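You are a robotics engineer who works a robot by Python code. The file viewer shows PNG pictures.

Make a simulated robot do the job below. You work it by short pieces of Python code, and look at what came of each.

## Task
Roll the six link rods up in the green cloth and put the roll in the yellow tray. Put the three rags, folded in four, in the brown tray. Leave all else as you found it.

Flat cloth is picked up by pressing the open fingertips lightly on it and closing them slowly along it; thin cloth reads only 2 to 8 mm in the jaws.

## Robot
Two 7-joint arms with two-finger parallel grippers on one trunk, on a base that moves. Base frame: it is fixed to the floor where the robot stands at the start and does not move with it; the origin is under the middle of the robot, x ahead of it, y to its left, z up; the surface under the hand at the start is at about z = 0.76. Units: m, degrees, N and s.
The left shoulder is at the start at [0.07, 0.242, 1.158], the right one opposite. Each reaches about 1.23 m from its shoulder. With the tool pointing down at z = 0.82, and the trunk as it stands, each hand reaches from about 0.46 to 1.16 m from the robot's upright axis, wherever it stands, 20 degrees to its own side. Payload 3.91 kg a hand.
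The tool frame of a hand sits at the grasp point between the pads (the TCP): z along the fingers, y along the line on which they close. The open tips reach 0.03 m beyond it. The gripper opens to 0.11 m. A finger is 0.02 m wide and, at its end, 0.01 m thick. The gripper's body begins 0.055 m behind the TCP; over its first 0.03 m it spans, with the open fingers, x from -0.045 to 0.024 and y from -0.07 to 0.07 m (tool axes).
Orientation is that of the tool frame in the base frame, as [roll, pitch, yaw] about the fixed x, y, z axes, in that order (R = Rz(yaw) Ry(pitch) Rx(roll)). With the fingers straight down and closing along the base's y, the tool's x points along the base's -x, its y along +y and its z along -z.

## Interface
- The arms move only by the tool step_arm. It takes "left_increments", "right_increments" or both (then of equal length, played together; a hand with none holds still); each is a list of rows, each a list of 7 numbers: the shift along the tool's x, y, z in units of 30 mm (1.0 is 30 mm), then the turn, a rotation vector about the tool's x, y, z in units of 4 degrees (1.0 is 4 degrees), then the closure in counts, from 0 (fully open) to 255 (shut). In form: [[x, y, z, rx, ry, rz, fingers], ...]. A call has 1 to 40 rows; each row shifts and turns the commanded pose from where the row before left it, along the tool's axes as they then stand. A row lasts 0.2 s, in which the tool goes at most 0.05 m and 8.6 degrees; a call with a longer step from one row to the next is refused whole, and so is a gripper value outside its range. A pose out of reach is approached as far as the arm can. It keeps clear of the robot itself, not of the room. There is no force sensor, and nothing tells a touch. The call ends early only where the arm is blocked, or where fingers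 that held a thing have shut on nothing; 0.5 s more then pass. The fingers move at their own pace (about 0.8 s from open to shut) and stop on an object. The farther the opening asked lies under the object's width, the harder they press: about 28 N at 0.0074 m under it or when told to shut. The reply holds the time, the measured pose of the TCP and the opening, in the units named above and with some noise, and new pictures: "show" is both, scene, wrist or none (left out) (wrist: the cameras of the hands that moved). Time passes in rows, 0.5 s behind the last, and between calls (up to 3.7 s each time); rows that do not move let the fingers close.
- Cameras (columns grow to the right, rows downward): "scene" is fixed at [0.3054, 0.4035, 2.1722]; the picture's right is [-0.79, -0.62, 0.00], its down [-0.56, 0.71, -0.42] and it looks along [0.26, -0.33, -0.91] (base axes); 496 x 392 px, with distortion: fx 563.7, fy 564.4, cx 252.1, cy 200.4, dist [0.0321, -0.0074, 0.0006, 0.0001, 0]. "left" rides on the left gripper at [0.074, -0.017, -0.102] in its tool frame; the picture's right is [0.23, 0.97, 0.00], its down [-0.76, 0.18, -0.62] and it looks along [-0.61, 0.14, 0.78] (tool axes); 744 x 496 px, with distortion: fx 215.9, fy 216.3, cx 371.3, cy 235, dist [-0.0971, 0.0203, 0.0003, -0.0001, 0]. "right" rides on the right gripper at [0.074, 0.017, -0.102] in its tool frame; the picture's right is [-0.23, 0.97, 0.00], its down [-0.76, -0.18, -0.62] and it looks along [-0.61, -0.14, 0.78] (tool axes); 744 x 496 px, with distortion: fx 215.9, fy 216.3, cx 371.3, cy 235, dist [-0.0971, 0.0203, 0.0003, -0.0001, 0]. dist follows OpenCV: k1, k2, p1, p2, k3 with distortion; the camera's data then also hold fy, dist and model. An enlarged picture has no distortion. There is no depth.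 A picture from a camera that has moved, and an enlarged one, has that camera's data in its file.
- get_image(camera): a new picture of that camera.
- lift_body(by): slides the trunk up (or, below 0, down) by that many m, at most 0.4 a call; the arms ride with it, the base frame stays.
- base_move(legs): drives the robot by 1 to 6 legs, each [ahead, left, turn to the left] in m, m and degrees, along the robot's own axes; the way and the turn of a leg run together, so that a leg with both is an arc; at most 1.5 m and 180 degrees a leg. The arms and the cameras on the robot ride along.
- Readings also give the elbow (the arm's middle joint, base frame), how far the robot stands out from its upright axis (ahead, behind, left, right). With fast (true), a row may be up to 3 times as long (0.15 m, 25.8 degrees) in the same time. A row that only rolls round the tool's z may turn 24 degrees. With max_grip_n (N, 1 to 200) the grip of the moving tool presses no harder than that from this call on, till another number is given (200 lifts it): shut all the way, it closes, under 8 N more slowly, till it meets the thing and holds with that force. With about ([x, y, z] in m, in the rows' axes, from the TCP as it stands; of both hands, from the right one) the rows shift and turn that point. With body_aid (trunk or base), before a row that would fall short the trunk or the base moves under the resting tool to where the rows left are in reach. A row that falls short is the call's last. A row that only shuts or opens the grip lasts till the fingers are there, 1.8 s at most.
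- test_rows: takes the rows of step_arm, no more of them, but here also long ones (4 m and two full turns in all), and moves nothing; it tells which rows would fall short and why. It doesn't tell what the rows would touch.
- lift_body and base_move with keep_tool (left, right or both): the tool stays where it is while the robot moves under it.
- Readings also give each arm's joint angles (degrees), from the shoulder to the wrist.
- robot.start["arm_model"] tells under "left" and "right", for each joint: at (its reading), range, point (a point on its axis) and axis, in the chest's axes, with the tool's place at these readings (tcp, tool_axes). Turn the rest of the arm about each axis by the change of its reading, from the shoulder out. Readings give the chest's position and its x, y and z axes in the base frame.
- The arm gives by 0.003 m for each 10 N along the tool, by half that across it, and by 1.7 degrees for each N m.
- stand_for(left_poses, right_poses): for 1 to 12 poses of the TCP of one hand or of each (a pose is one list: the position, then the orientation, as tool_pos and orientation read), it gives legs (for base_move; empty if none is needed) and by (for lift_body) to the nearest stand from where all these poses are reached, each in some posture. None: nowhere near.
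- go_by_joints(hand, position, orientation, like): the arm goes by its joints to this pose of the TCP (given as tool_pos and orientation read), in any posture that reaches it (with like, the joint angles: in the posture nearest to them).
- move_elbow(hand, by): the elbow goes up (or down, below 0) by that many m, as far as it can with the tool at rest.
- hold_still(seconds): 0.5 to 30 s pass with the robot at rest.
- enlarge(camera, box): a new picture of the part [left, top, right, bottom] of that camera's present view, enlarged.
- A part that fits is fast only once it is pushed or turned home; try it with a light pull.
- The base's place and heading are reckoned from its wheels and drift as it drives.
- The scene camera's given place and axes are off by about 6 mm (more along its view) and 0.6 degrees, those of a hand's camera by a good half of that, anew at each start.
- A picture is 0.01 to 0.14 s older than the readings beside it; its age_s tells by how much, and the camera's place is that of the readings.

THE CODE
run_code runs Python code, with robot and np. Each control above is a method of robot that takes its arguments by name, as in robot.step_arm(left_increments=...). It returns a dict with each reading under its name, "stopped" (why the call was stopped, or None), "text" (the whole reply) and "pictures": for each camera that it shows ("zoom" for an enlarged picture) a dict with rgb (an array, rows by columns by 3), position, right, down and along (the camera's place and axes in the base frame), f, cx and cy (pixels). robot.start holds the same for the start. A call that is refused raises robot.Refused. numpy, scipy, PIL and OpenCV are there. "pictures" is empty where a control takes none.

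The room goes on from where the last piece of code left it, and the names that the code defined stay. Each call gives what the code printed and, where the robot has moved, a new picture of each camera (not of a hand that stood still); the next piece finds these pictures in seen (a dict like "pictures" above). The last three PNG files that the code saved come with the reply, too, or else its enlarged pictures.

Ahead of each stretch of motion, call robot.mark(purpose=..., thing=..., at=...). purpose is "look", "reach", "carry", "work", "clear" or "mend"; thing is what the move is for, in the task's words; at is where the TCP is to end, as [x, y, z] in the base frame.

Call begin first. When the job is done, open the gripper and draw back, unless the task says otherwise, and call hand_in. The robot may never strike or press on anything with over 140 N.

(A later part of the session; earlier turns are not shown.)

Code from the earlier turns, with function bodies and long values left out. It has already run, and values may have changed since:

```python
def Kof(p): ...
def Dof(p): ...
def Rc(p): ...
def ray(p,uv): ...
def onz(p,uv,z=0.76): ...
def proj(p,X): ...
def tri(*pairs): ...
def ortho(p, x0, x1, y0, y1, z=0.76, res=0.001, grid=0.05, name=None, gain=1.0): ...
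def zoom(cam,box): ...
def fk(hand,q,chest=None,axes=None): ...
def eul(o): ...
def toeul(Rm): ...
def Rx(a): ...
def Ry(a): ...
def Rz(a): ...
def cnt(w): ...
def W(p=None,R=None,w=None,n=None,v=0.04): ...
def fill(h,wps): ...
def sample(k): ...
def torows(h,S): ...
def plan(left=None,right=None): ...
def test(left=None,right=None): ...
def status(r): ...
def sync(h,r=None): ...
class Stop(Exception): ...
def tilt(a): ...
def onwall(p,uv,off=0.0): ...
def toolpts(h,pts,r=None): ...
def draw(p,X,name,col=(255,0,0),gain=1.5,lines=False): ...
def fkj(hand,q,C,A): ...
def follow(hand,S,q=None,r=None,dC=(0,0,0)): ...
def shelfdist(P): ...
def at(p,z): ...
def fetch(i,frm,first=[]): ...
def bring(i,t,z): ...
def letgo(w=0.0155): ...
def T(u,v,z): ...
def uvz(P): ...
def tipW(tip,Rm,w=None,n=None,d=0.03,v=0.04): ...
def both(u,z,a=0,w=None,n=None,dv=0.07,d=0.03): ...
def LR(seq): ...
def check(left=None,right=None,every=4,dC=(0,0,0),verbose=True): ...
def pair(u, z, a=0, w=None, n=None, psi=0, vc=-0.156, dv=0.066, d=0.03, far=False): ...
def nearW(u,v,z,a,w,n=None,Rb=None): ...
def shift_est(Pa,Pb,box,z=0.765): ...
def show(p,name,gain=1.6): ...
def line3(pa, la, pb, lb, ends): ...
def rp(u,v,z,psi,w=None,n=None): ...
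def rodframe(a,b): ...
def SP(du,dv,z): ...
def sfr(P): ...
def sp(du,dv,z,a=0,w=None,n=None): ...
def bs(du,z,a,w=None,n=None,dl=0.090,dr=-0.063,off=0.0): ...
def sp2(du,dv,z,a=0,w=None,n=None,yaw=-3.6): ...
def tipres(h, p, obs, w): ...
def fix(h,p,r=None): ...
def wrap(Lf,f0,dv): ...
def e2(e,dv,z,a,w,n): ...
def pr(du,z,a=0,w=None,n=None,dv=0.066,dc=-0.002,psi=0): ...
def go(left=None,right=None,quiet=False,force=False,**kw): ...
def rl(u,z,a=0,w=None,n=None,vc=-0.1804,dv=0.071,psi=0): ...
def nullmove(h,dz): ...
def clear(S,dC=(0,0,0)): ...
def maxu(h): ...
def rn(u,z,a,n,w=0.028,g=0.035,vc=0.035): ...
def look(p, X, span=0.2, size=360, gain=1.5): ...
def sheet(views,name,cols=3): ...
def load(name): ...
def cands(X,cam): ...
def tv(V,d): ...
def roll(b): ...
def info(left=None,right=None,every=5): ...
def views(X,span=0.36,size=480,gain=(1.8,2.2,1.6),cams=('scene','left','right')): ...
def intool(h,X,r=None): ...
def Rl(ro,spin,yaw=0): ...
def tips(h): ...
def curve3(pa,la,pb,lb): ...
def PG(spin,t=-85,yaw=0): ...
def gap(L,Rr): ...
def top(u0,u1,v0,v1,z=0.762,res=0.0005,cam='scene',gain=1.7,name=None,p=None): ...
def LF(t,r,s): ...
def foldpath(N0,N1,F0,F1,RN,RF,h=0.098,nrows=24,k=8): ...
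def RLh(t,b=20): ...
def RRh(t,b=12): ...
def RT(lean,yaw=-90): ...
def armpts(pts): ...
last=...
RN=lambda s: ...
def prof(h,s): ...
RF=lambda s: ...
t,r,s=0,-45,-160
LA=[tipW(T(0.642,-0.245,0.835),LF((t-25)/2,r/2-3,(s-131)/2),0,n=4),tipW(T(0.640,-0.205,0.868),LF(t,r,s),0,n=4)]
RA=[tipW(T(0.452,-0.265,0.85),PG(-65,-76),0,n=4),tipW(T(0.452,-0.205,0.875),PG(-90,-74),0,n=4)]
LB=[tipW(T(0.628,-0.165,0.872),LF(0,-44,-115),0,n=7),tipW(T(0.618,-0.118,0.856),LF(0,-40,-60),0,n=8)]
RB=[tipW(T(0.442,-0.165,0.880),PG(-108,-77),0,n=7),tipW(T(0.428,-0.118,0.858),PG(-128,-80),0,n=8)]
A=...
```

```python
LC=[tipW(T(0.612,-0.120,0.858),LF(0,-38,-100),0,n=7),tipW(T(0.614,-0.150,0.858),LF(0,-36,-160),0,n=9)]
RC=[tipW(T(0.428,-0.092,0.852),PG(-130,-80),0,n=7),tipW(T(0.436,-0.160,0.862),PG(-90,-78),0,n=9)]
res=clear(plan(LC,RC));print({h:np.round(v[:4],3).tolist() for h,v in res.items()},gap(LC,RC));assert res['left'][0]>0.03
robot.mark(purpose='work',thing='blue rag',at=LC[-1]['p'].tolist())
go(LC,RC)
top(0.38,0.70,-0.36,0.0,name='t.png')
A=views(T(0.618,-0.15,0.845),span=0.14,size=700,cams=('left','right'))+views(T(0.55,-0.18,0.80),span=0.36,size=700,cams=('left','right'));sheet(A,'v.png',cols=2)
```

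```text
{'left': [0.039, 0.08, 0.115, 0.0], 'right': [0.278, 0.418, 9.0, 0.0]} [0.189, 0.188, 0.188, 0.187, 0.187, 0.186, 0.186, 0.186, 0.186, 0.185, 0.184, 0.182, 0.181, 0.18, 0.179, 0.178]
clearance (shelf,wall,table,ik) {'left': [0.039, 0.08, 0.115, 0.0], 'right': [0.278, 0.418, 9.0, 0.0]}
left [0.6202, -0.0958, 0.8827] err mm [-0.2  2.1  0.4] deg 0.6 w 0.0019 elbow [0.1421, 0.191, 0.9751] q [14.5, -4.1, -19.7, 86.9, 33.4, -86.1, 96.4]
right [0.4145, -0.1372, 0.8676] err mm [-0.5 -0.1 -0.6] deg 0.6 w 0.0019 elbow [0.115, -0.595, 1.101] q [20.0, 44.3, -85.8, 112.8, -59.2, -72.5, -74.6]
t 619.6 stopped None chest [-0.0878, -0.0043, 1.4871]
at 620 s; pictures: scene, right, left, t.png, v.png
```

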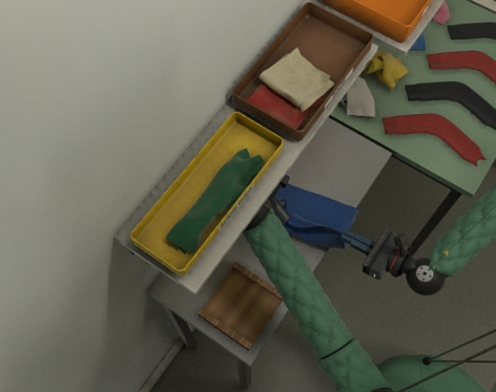

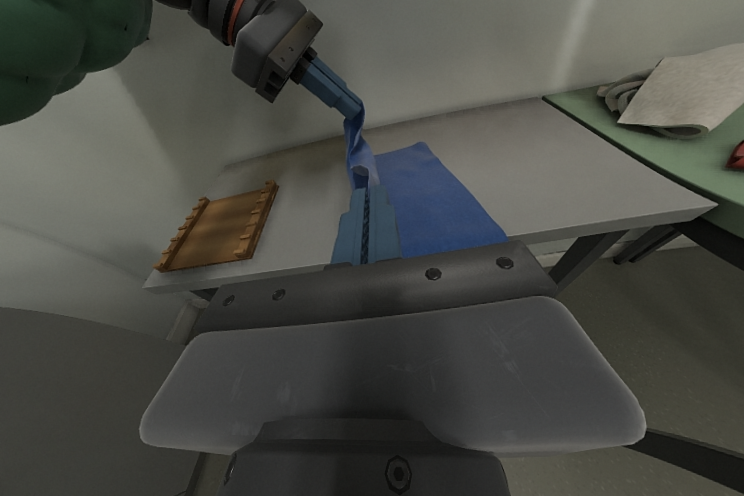

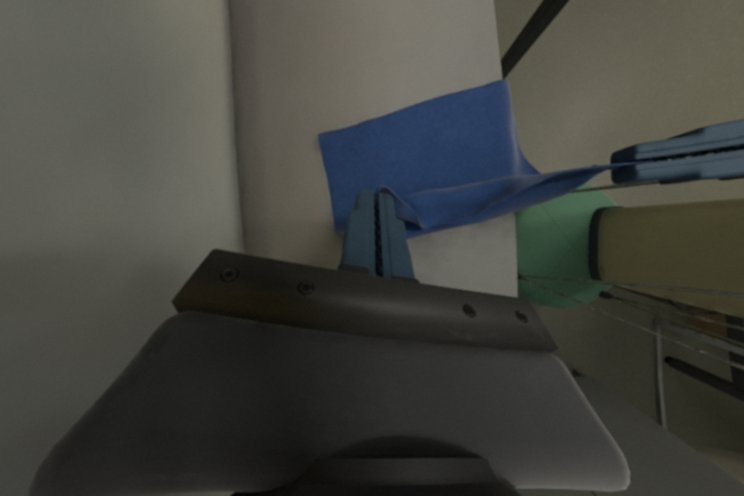

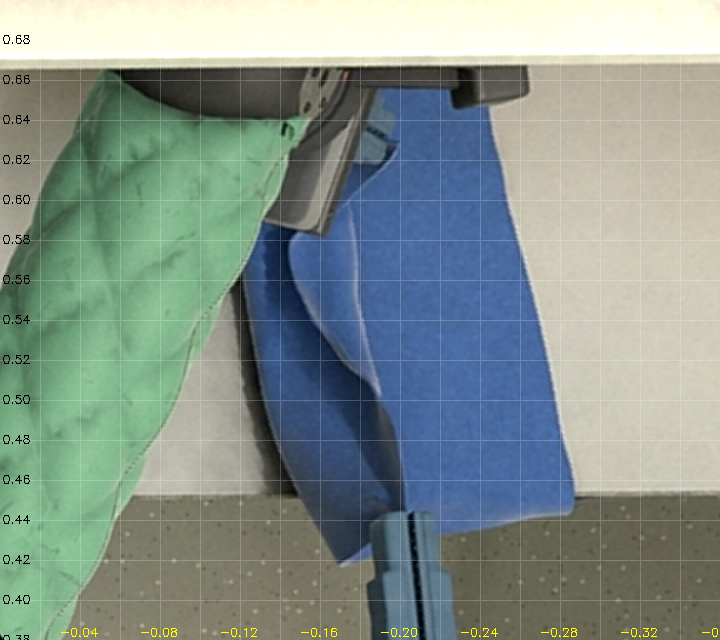

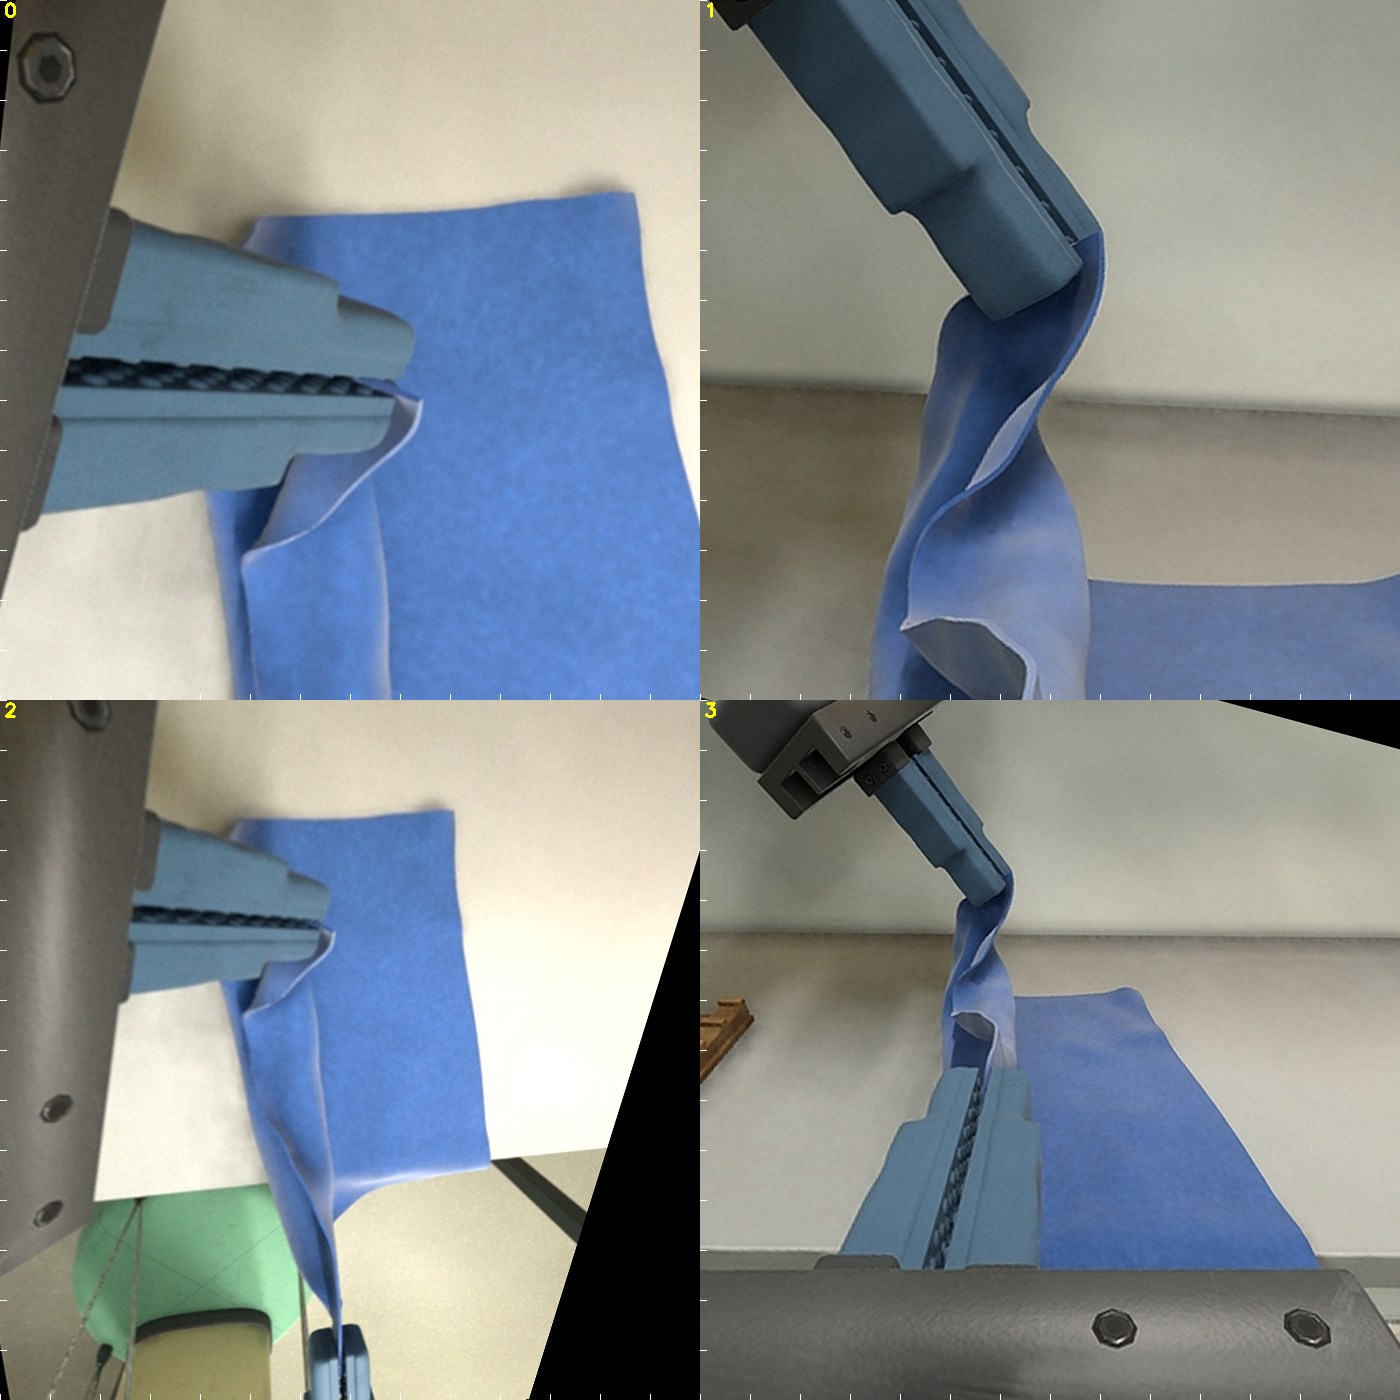

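```python
X,e=tv(A,{2:(454,111),3:(437,291)});print('FR',uvz(X).round(4),e)
print('NR',uvz(onz(A[2],[(490,465)],0.76)).round(3))
LD=[tipW(T(0.636,-0.182,0.842),Rz(4)@LF(0,-30,-162),0,n=3),tipW(T(0.648,-0.207,0.813),Rz(8)@LF(0,-21,-164),0,n=3),tipW(T(0.652,-0.221,0.788),Rz(11)@LF(0,-14,-165),0,n=3)]
RD_=[tipW(T(0.434,-0.214,0.858),PG(-62,-78,4),0,n=3),tipW(T(0.442,-0.255,0.826),PG(-40,-78,8),0,n=3),tipW(T(0.446,-0.274,0.793),PG(-26,-78,11),0,n=3)]
info(LD,RD_,every=3);print(gap(LD,RD_));test(LD,RD_)
```

```text
FR [ 0.6733 -0.2453  0.766 ] [0.2, 0.2]
NR [[ 0.45 -0.29  0.76]]
left rows 10 clear [0.038, 0.055, 0.096, 0.0]
   0 [ 0.62  -0.141  0.881] el [0.16 0.17 0.98] wr [ 0.62 -0.03  1.04] q [ 16.  -5. -20.  84.  32. -85.  97.] e 0.000
   3 [ 0.635 -0.167  0.868] el [0.18 0.15 0.99] wr [ 0.63 -0.07  1.03] q [ 18.  -7. -21.  80.  26. -84. 103.] e 0.000
   6 [ 0.647 -0.196  0.841] el [0.2  0.12 1.01] wr [ 0.64 -0.13  1.02] q [ 21. -10. -24.  73.  17. -83. 111.] e 0.000
   9 [ 0.651 -0.214  0.817] el [0.22 0.1  1.02] wr [ 0.64 -0.17  1.  ] q [ 23. -12. -26.  66.  10. -83. 117.] e 0.000
right rows 10 clear [0.275, 0.398, 9.0, 0.0]
   0 [ 0.406 -0.174  0.868] el [ 0.08 -0.61  1.11] wr [ 0.22 -0.18  0.91] q [ 20.  46. -85. 113. -59. -70. -67.] e 0.000
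   3 [ 0.405 -0.216  0.864] el [ 0.05 -0.64  1.13] wr [ 0.22 -0.23  0.9 ] q [ 18.  50. -82. 113. -62. -64. -42.] e 0.000
   6 [ 0.413 -0.259  0.832] el [ 0.04 -0.66  1.14] wr [ 0.23 -0.28  0.87] q [ 16.  53. -80. 108. -68. -56. -13.] e 0.000
   9 [ 0.417 -0.28   0.799] el [ 0.04 -0.66  1.14] wr [ 0.23 -0.32  0.84] q [ 15.  53. -79. 103. -73. -52.   8.] e 0.000
[0.186, 0.193, 0.199, 0.205, 0.209, 0.211, 0.212, 0.213, 0.213, 0.213]
10 rows: every row is in reach
at 620 s; pictures: scene
```

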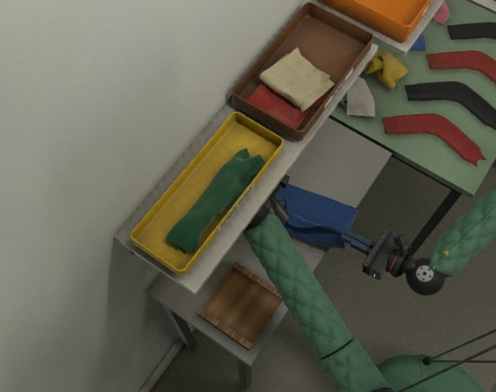

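```python
LD=[tipW(T(0.637,-0.184,0.842),Rz(4)@LF(0,-30,-162),0,n=3),tipW(T(0.651,-0.210,0.813),Rz(8)@LF(0,-21,-164),0,n=3),tipW(T(0.656,-0.225,0.788),Rz(11)@LF(0,-14,-165),0,n=3)]
robot.mark(purpose='work',thing='blue rag',at=LD[-1]['p'].tolist())
go(LD,RD_)
top(0.38,0.70,-0.36,0.0,name='t.png')
A=views(T(0.655,-0.215,0.775),span=0.14,size=700,cams=('left','right'))+views(T(0.55,-0.21,0.77),span=0.34,size=700,cams=('left',))+views(T(0.46,-0.26,0.775),span=0.14,size=700,cams=('right',));sheet(A,'v.png',cols=2)
```

```text
clearance (shelf,wall,table,ik) {'left': [0.038, 0.051, 0.096, 0.0], 'right': [0.275, 0.398, 9.0, 0.0]}
left [0.6654, -0.1781, 0.8165] err mm [-0.4  2.9 -0.6] deg 0.3 w 0.0019 elbow [0.229, 0.144, 1.019] q [25.3, -8.2, -33.0, 67.2, 16.5, -82.3, 122.7]
right [0.4317, -0.2564, 0.7989] err mm [-0.5 -0.5 -0.3] deg 0.3 w 0.0019 elbow [0.068, -0.654, 1.147] q [14.9, 53.1, -79.3, 103.4, -74.2, -52.2, 7.7]
t 622.2 stopped None chest [-0.0872, -0.0063, 1.4865]
at 622 s; pictures: scene, right, left, t.png, v.png
```

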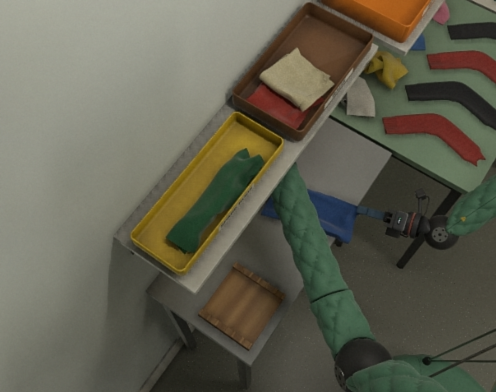

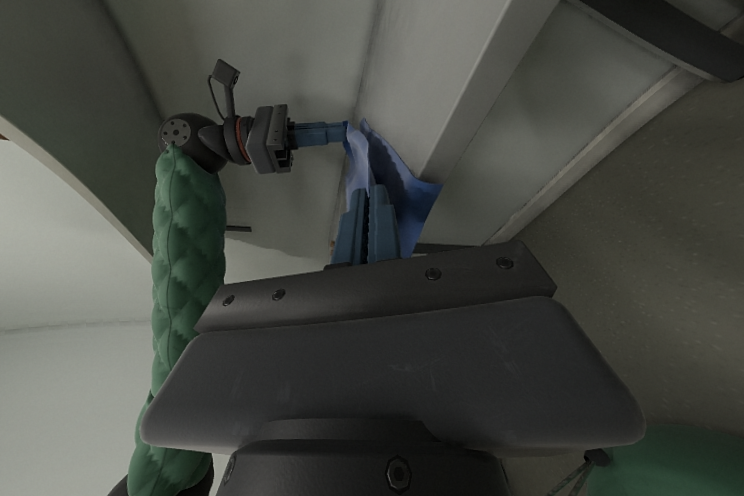

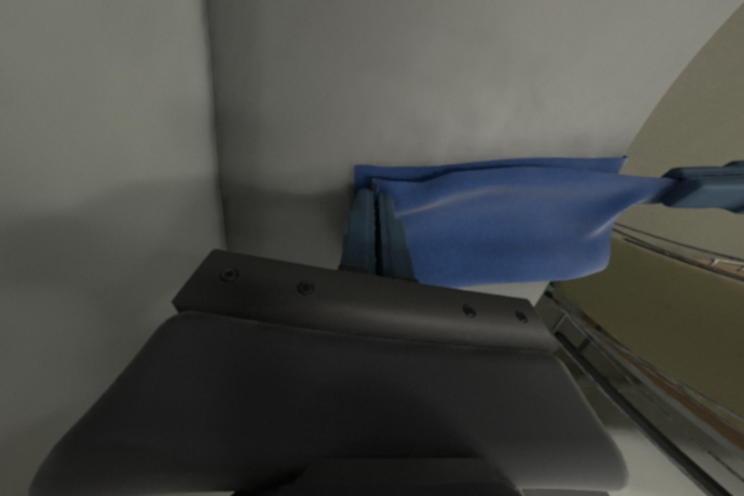

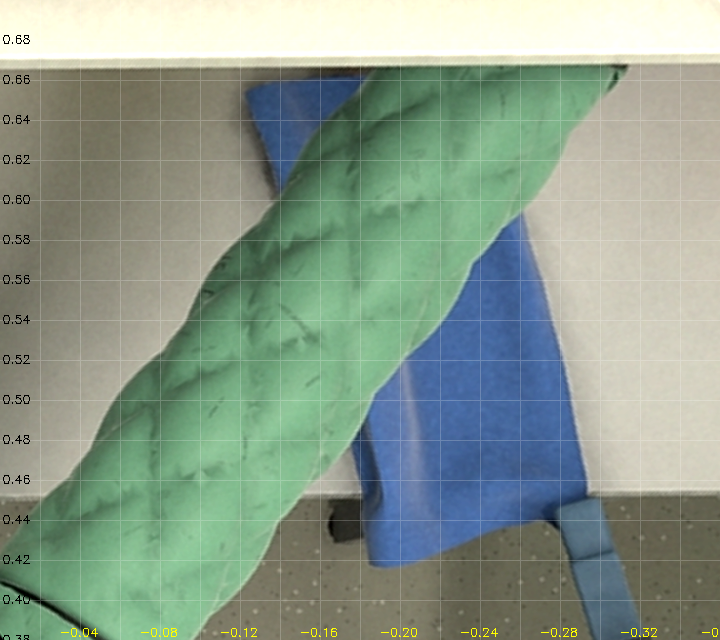

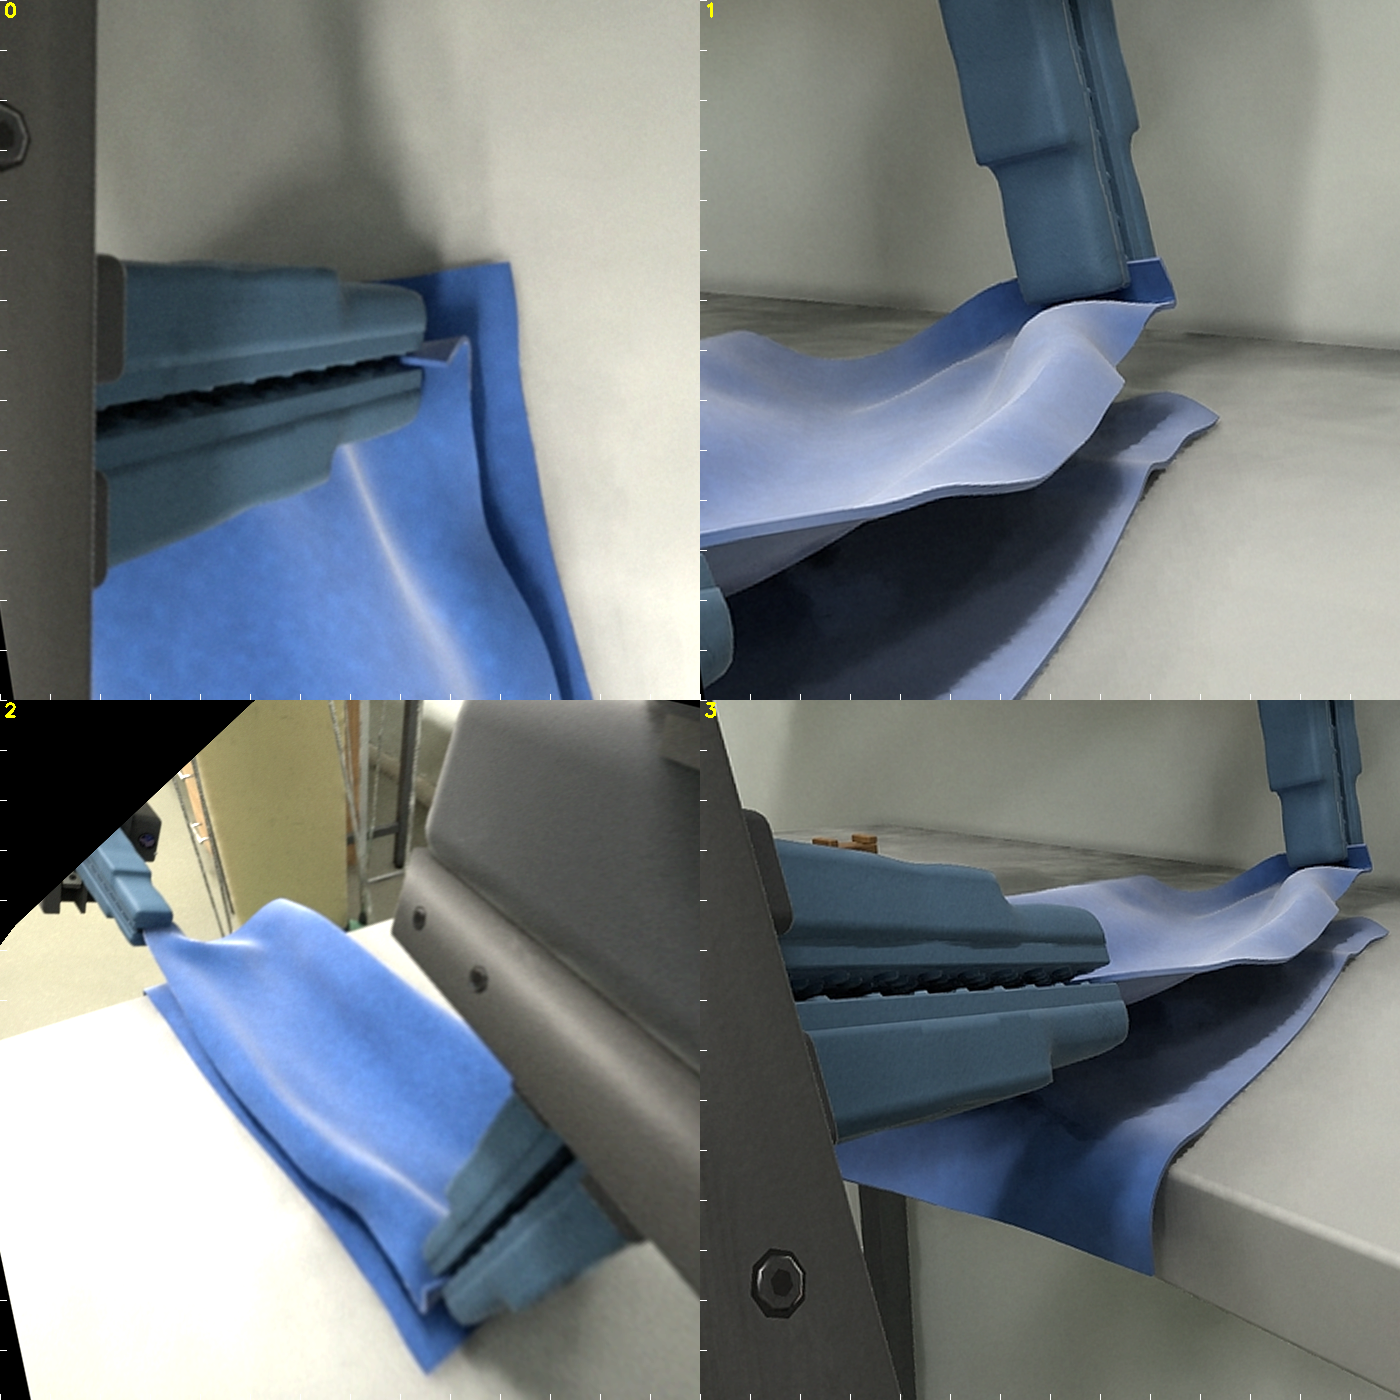

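```python
RLf=Rz(11)@LF(0,-10,-165)
robot.mark(purpose='work',thing='blue rag',at=tipW(T(0.660,-0.231,0.775),RLf)['p'].tolist())
go([tipW(T(0.660,-0.231,0.775),RLf,0,n=2)],[tipW(T(0.446,-0.280,0.778),PG(-16,-80,12),0,n=2)],quiet=True)
LE=[tipW(T(0.660,-0.231,0.776),RLf,0.022,n=3),tipW(T(0.655,-0.226,0.812),Rz(9)@LF(-8,-14,-158),0.024,n=3),tipW(T(0.53,-0.18,0.85),LF(-36,-12,-90),0.04,n=11),tipW(T(0.41,-0.17,0.815),LF(-68,-8,-25),0.06,n=11),tipW(T(0.385,-0.192,0.765),RLh(-86,5),0.06,n=5)]
RE=[tipW(T(0.445,-0.280,0.779),PG(-16,-80,12),0.016,n=3),tipW(T(0.418,-0.286,0.778),PG(-10,-82,14),0.03,n=3),tipW(T(0.40,-0.290,0.76),PG(0,-87,17),0.056,n=11),W(n=11),W(n=5)]
info(LE,RE,every=6);test(LE,RE)
```

```text
left rows 33 clear [0.039, 0.046, 0.088, 0.0]
   0 [ 0.659 -0.226  0.805] el [0.26 0.11 1.04] wr [ 0.65 -0.19  0.99] q [ 28. -10. -34.  61.  15. -82. 123.] e 0.000
   6 [ 0.644 -0.216  0.846] el [0.24 0.16 1.01] wr [ 0.6  -0.18  1.03] q [ 25.  -4. -40.  74.  13. -79. 113.] e 0.000
   12 [ 0.57  -0.186  0.869] el [0.24 0.27 1.01] wr [ 0.49 -0.16  1.04] q [ 25.   9. -59.  91.   6. -77.  89.] e 0.000
   18 [ 0.487 -0.172  0.872] el [0.26 0.34 1.03] wr [ 0.36 -0.14  1.01] q [ 29.  17. -77. 102.  -7. -76.  69.] e 0.000
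   24 [ 0.41  -0.167  0.845] el [0.28 0.34 1.04] wr [ 0.25 -0.15  0.94] q [ 33.  17. -96. 101. -28. -86.  53.] e 0.000
   30 [ 0.364 -0.176  0.795] el [0.29 0.28 1.04] wr [ 0.18 -0.16  0.83] q [  35.   10. -112.   90.  -45.  -96.   34.] e 0.000
   32 [ 0.355 -0.189  0.767] el [0.28 0.24 1.03] wr [ 0.17 -0.17  0.78] q [  34.    6. -116.   81.  -49. -100.   28.] e 0.000
right rows 33 clear [0.32, 0.399, 9.0, 0.0]
   0 [ 0.417 -0.286  0.784] el [ 0.04 -0.66  1.14] wr [ 0.23 -0.33  0.82] q [ 15.  52. -80. 100. -78. -52.  22.] e 0.000
   6 [ 0.386 -0.294  0.781] el [ 0.02 -0.66  1.14] wr [ 0.2  -0.34  0.81] q [ 13.  53. -81. 100. -85. -54.  34.] e 0.000
   12 [ 0.374 -0.298  0.767] el [ 0.02 -0.66  1.14] wr [ 0.19 -0.35  0.78] q [ 13.  53. -82.  97. -91. -56.  44.] e 0.000
   18 [ 0.371 -0.299  0.762] el [ 0.02 -0.66  1.13] wr [ 0.19 -0.35  0.77] q [ 13.  52. -83.  95. -94. -57.  50.] e 0.000
   24 [ 0.371 -0.299  0.762] el [ 0.02 -0.66  1.13] wr [ 0.19 -0.35  0.77] q [ 13.  52. -83.  95. -94. -57.  50.] e 0.000
   30 [ 0.371 -0.299  0.762] el [ 0.02 -0.66  1.13] wr [ 0.19 -0.35  0.77] q [ 13.  52. -83.  95. -94. -57.  50.] e 0.000
   32 [ 0.371 -0.299  0.762] el [ 0.02 -0.66  1.13] wr [ 0.19 -0.35  0.77] q [ 13.  52. -83.  95. -94. -57.  50.] e 0.000
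33 rows: every row is in reach
at 623 s; pictures: scene, right, left
```

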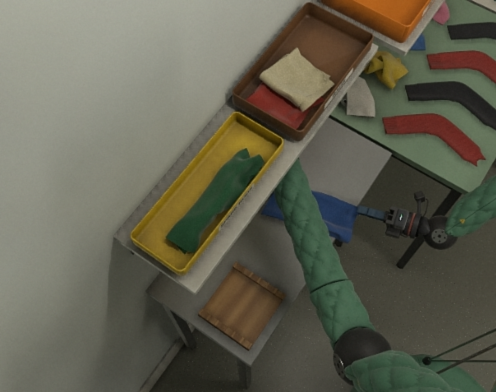

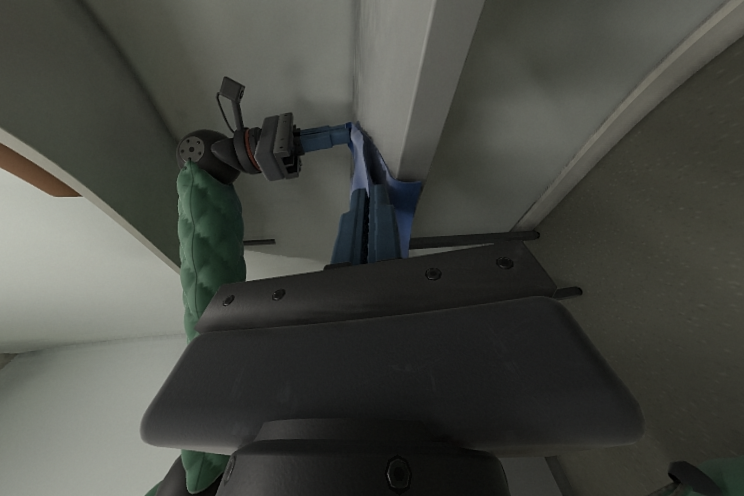

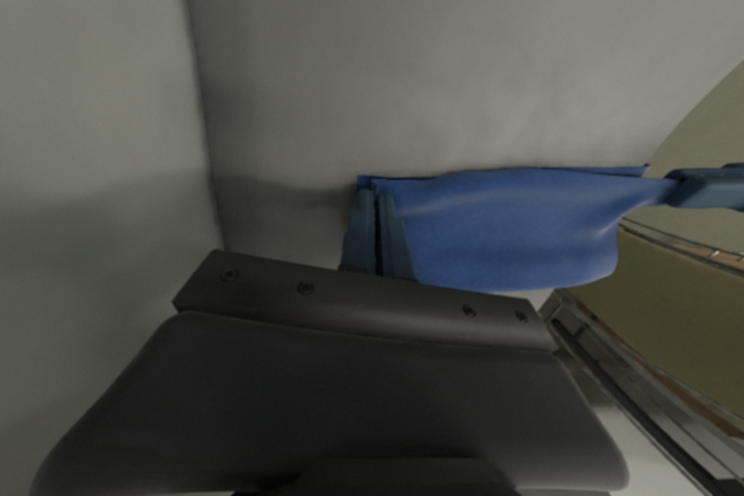

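```python
RE[0]=tipW(T(0.445,-0.280,0.782),PG(-16,-80,12),0.016,n=3);RE[1]=tipW(T(0.418,-0.286,0.784),PG(-10,-82,14),0.03,n=3)
robot.mark(purpose='reach',thing='blue rag',at=LE[-1]['p'].tolist())
go(LE,RE)
top(0.38,0.70,-0.36,0.0,name='t.png')
A=views(T(0.435,-0.195,0.762),span=0.13,size=560)+views(T(0.445,-0.275,0.757),span=0.13,size=560);sheet(A,'v.png')
```

```text
clearance (shelf,wall,table,ik) {'left': [0.039, 0.046, 0.088, 0.0], 'right': [0.318, 0.399, 9.0, 0.0]}
left [0.3639, -0.1676, 0.7675] err mm [-1.3  1.7  0.4] deg 0.3 w 0.0597 elbow [0.264, 0.266, 1.03] q [34.2, 6.1, -116.1, 82.0, -49.6, -100.3, 27.6]
right [0.3873, -0.2781, 0.7615] err mm [-0.1 -0.5 -0.1] deg 0.6 w 0.0571 elbow [0.054, -0.649, 1.138] q [12.5, 52.4, -82.2, 95.2, -95.4, -57.6, 50.5]
t 630.3 stopped None chest [-0.0892, -0.0061, 1.4867]
at 630 s; pictures: scene, right, left, t.png, v.png
```

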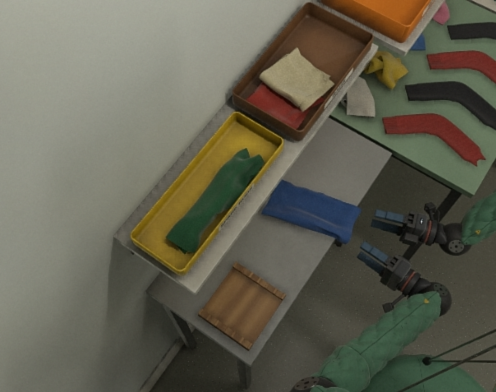

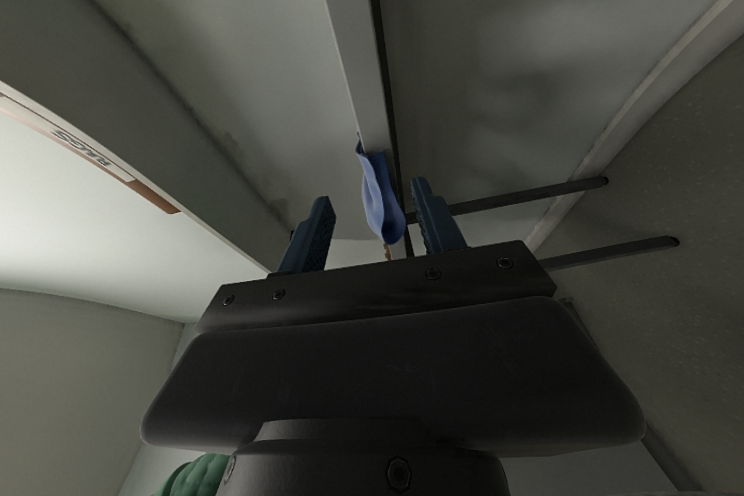

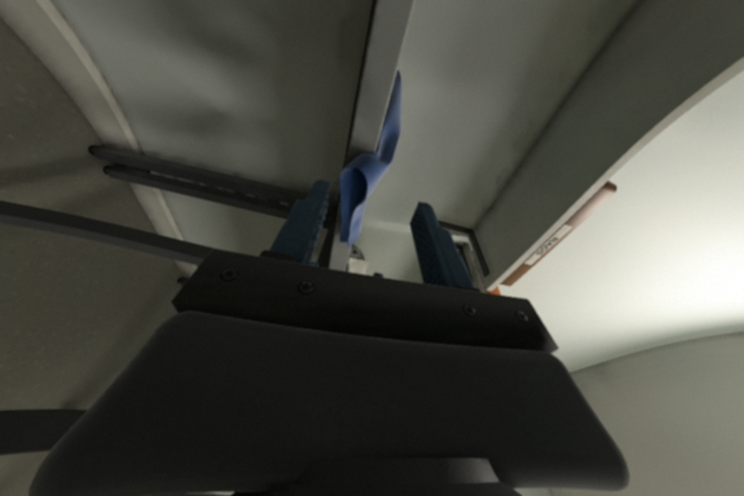

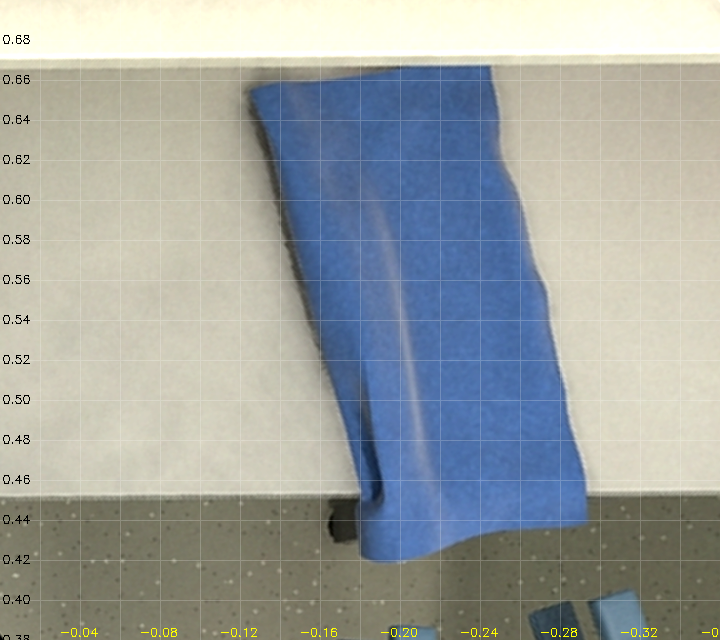

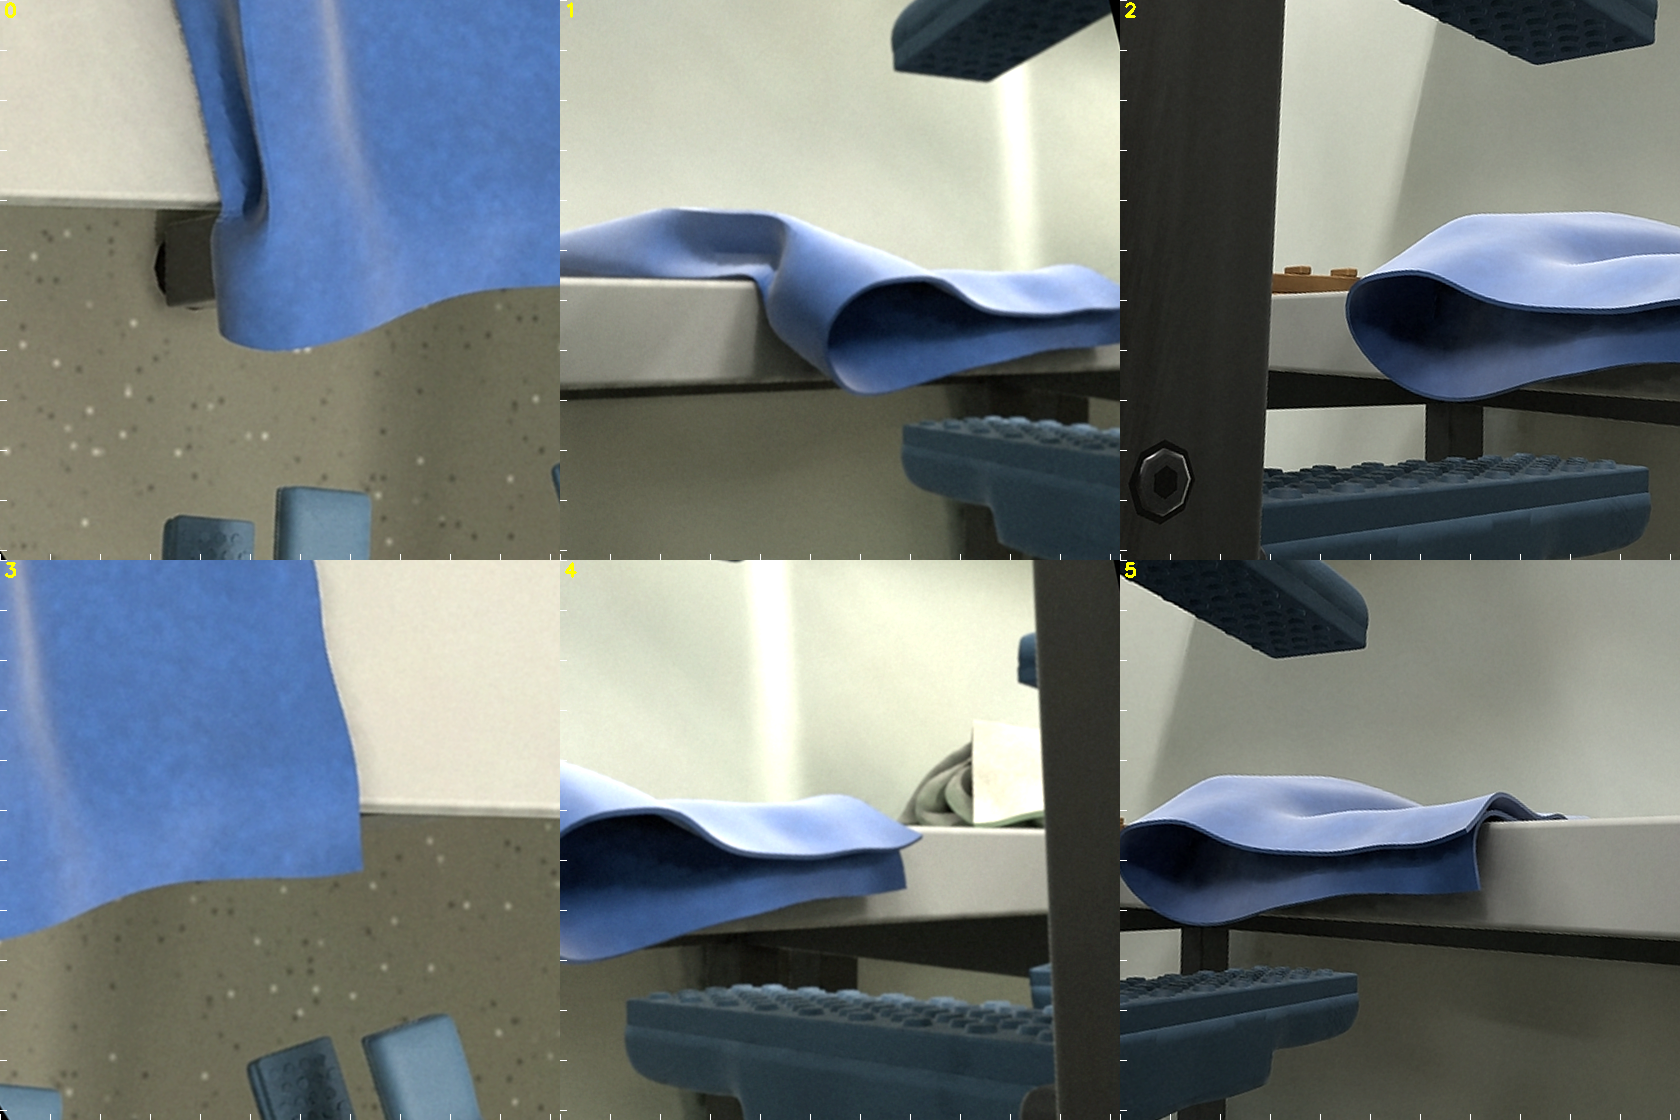

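```python
for nm,d in (('bottom corner',{4:(345,328),5:(360,331)}),('top corner',{4:(362,277),5:(347,273),3:(362,311)}),('loop bottom',{1:(308,393),2:(340,400)}),('loop left',{1:(268,345),2:(228,312)}),('loop top',{1:(345,280),2:(290,272)})):
    X,e=tv(A,d);print(nm,uvz(X).round(4),e)
for h in ('left','right'): print(h,uvz(toolpts(h,[[0,0.029,0.03],[0,-0.029,0.03]])).round(4))
```

```text
bottom corner [ 0.4454 -0.297   0.7453] [0.2, 0.2]
top corner [ 0.4391 -0.2968  0.7576] [0.2, 1.1, 1.1]
loop bottom [ 0.4432 -0.207   0.7345] [0.1, 0.1]
loop left [ 0.4254 -0.1872  0.7511] [3.5, 3.5]
loop top [ 0.4283 -0.2086  0.7625] [0.5, 0.5]
left [[ 0.3858 -0.1903  0.7944]
 [ 0.3818 -0.19    0.7365]]
right [[ 0.3986 -0.2911  0.7312]
 [ 0.401  -0.2899  0.7891]]
at 630 s; pictures: none, as the robot has not moved
```

```python
Rq=RLh(-87,4)
robot.mark(purpose='reach',thing='blue rag',at=tipW(T(0.440,-0.198,0.763),Rq)['p'].tolist())
go([tipW(T(0.415,-0.197,0.756),Rq,0.062,n=2),tipW(T(0.4485,-0.198,0.756),Rq,0.062,n=2),tipW(T(0.445,-0.198,0.766),Rq,0.046,n=2),tipW(T(0.441,-0.198,0.767),Rq,0.022,n=2),tipW(T(0.440,-0.198,0.764),Rq,0,n=2),W(n=3)],None,max_grip_n=25)
print(last['left_width'])
if last['left_width']>0.002:
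    robot.mark(purpose='work',thing='blue rag',at=tipW(T(0.424,-0.198,0.768),Rq)['p'].tolist())
    go([tipW(T(0.424,-0.198,0.768),Rq,0,n=3)],None)
top(0.38,0.70,-0.36,0.0,name='t.png')
A=views(T(0.425,-0.195,0.762),span=0.13,size=560)+views(T(0.435,-0.275,0.757),span=0.13,size=560);sheet(A,'v.png')
```

```text
clearance (shelf,wall,table,ik) {'left': [0.217, 0.407, 9.0, 0.0]}
left [0.4199, -0.1712, 0.7661] err mm [-0.5  1.5  0.5] deg 0.8 w 0.0027 elbow [0.278, 0.258, 1.039] q [35.8, 5.3, -113.7, 78.0, -48.1, -97.0, 28.3]
right [0.3873, -0.278, 0.7616] err mm [-0.1 -0.4  0. ] deg 0.6 w 0.0571 elbow [0.054, -0.649, 1.138] q [12.5, 52.4, -82.2, 95.2, -95.5, -57.7, 50.5]
t 632.9 stopped None chest [-0.0889, -0.0056, 1.4867]
0.0027
clearance (shelf,wall,table,ik) {'left': [0.225, 0.421, 9.0, 0.0]}
left [0.404, -0.1721, 0.77] err mm [-0.4  1.5  0.4] deg 0.7 w 0.0027 elbow [0.276, 0.258, 1.038] q [35.6, 5.4, -114.5, 79.4, -48.3, -98.5, 27.7]
right [0.3871, -0.2781, 0.7616] err mm [-0.3 -0.5  0. ] deg 0.6 w 0.0571 elbow [0.054, -0.649, 1.138] q [12.5, 52.4, -82.2, 95.1, -95.5, -57.7, 50.6]
t 633.8 stopped None chest [-0.0891, -0.0055, 1.4868]
at 634 s; pictures: scene, left, t.png, v.png
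```

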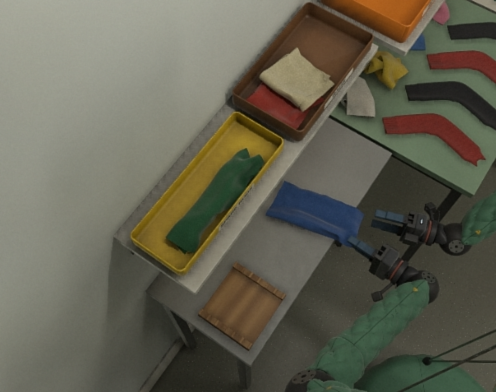

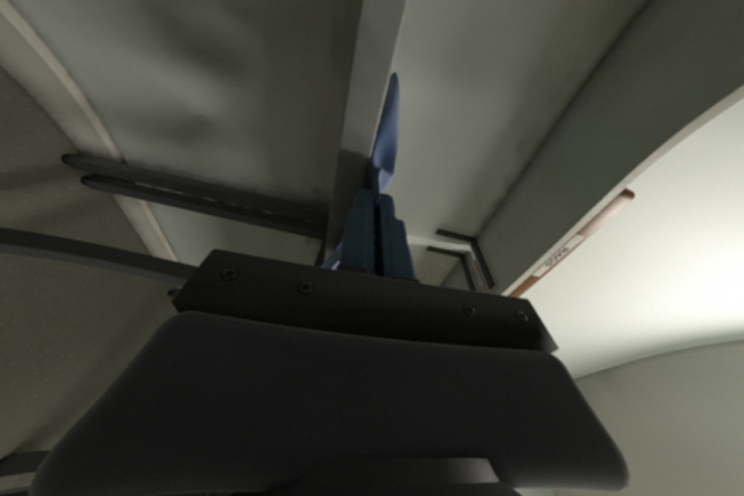

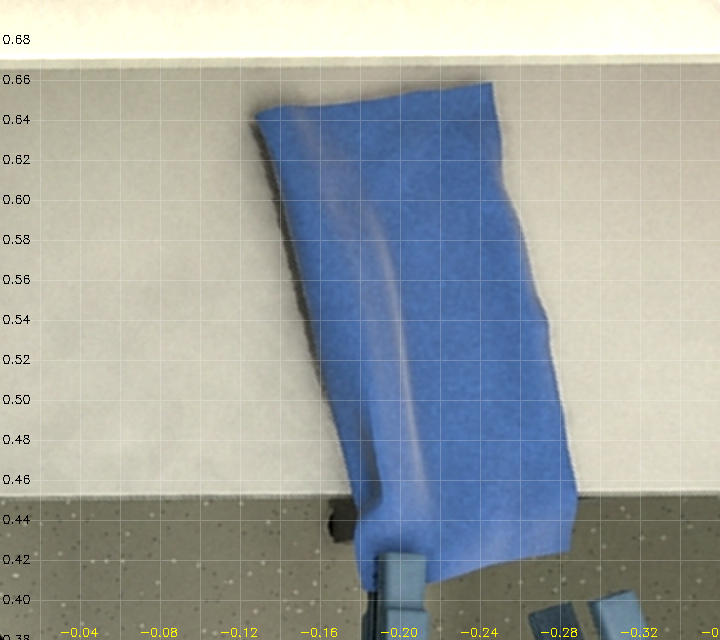

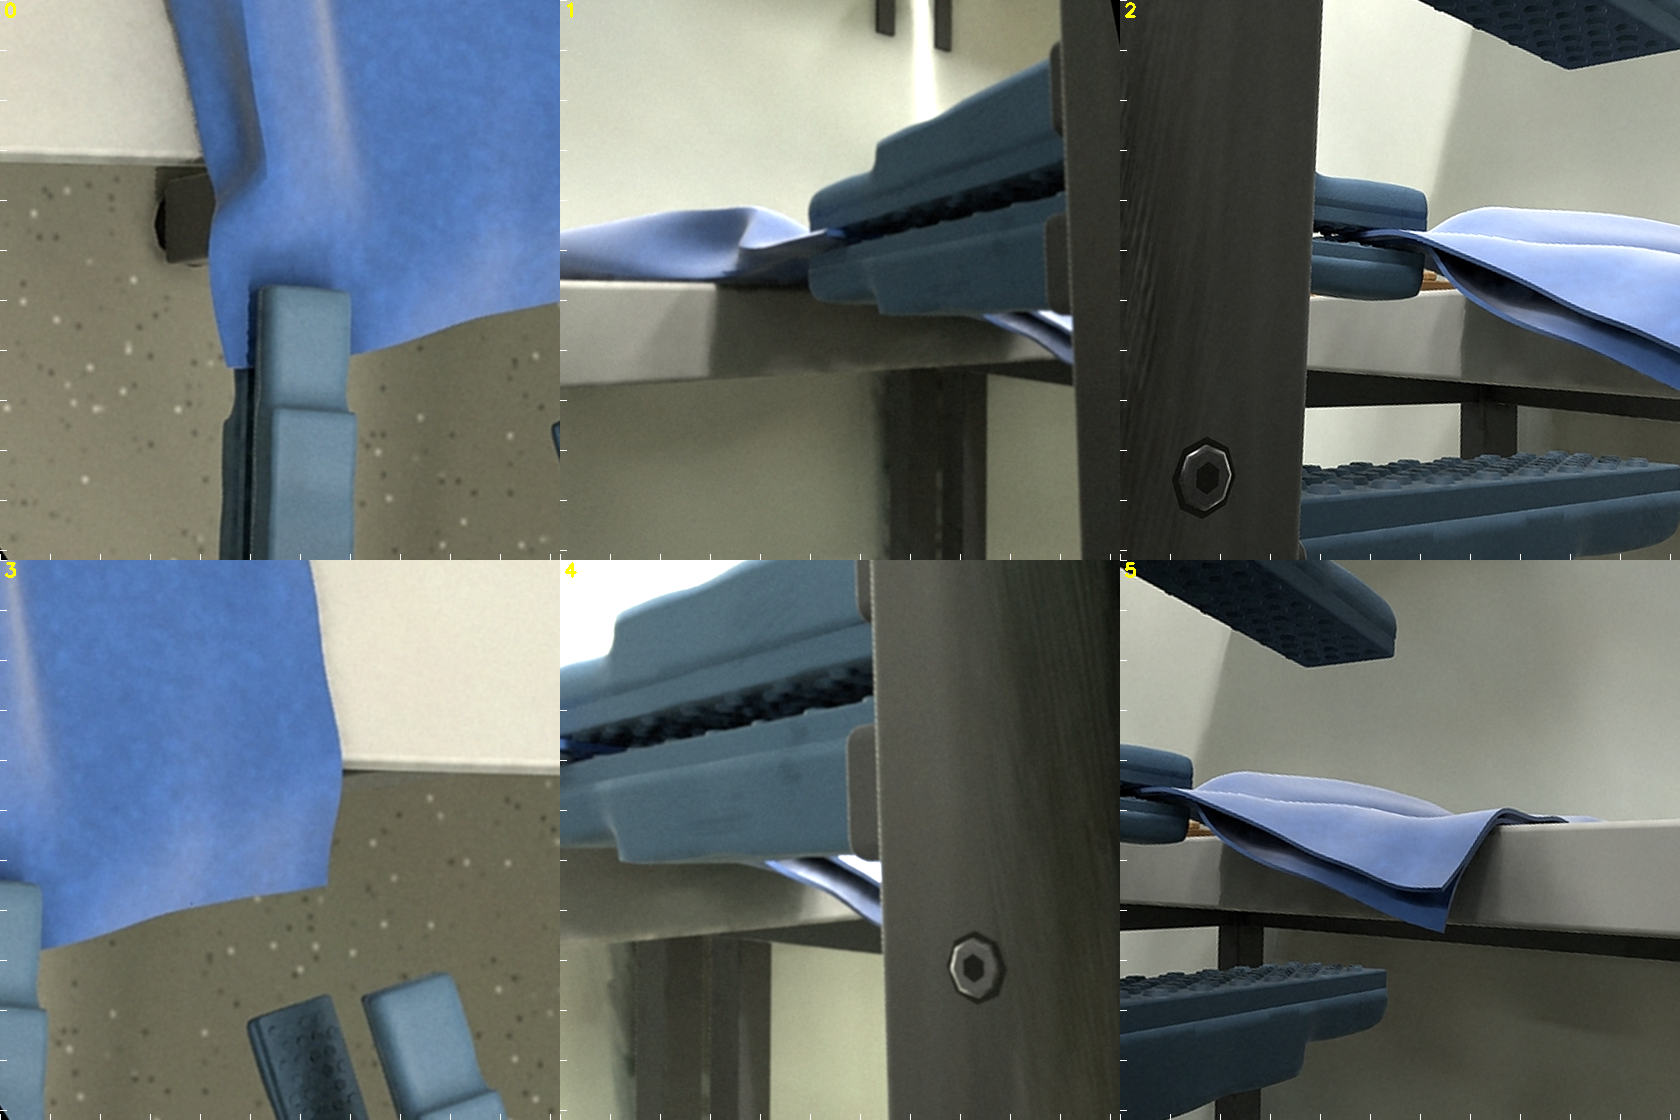

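```python
X,e=tv(A,{3:(328,324),5:(323,328)});print('top corner',uvz(X).round(4),e)
Rq=PG(0,-87,16)
robot.mark(purpose='reach',thing='blue rag',at=tipW(T(0.436,-0.281,0.765),Rq)['p'].tolist())
go(None,[tipW(T(0.422,-0.286,0.755),Rq,0.056,n=2),tipW(T(0.447,-0.280,0.755),Rq,0.056,n=2),tipW(T(0.443,-0.281,0.766),Rq,0.044,n=2),tipW(T(0.438,-0.282,0.769),Rq,0.02,n=2),tipW(T(0.437,-0.282,0.765),Rq,0,n=2),W(n=3)],max_grip_n=25)
top(0.38,0.70,-0.36,0.0,name='t.png')
A=views(T(0.432,-0.275,0.762),span=0.11,size=560);sheet(A,'v.png')
```

```text
top corner [ 0.4264 -0.2934  0.746 ] [0.9, 0.9]
clearance (shelf,wall,table,ik) {'right': [0.344, 0.4, 9.0, 0.0]}
left [0.4041, -0.1719, 0.7702] err mm [-0.3  1.7  0.6] deg 0.8 w 0.0027 elbow [0.276, 0.258, 1.038] q [35.5, 5.4, -114.4, 79.4, -48.3, -98.6, 27.7]
right [0.424, -0.2674, 0.7665] err mm [ 0.2 -0.4 -0.1] deg 0.2 w 0.0027 elbow [0.069, -0.64, 1.131] q [14.5, 50.9, -81.2, 94.4, -92.6, -55.6, 49.4]
t 636.5 stopped None chest [-0.0887, -0.0055, 1.4868]
at 637 s; pictures: scene, right, t.png, v.png
```

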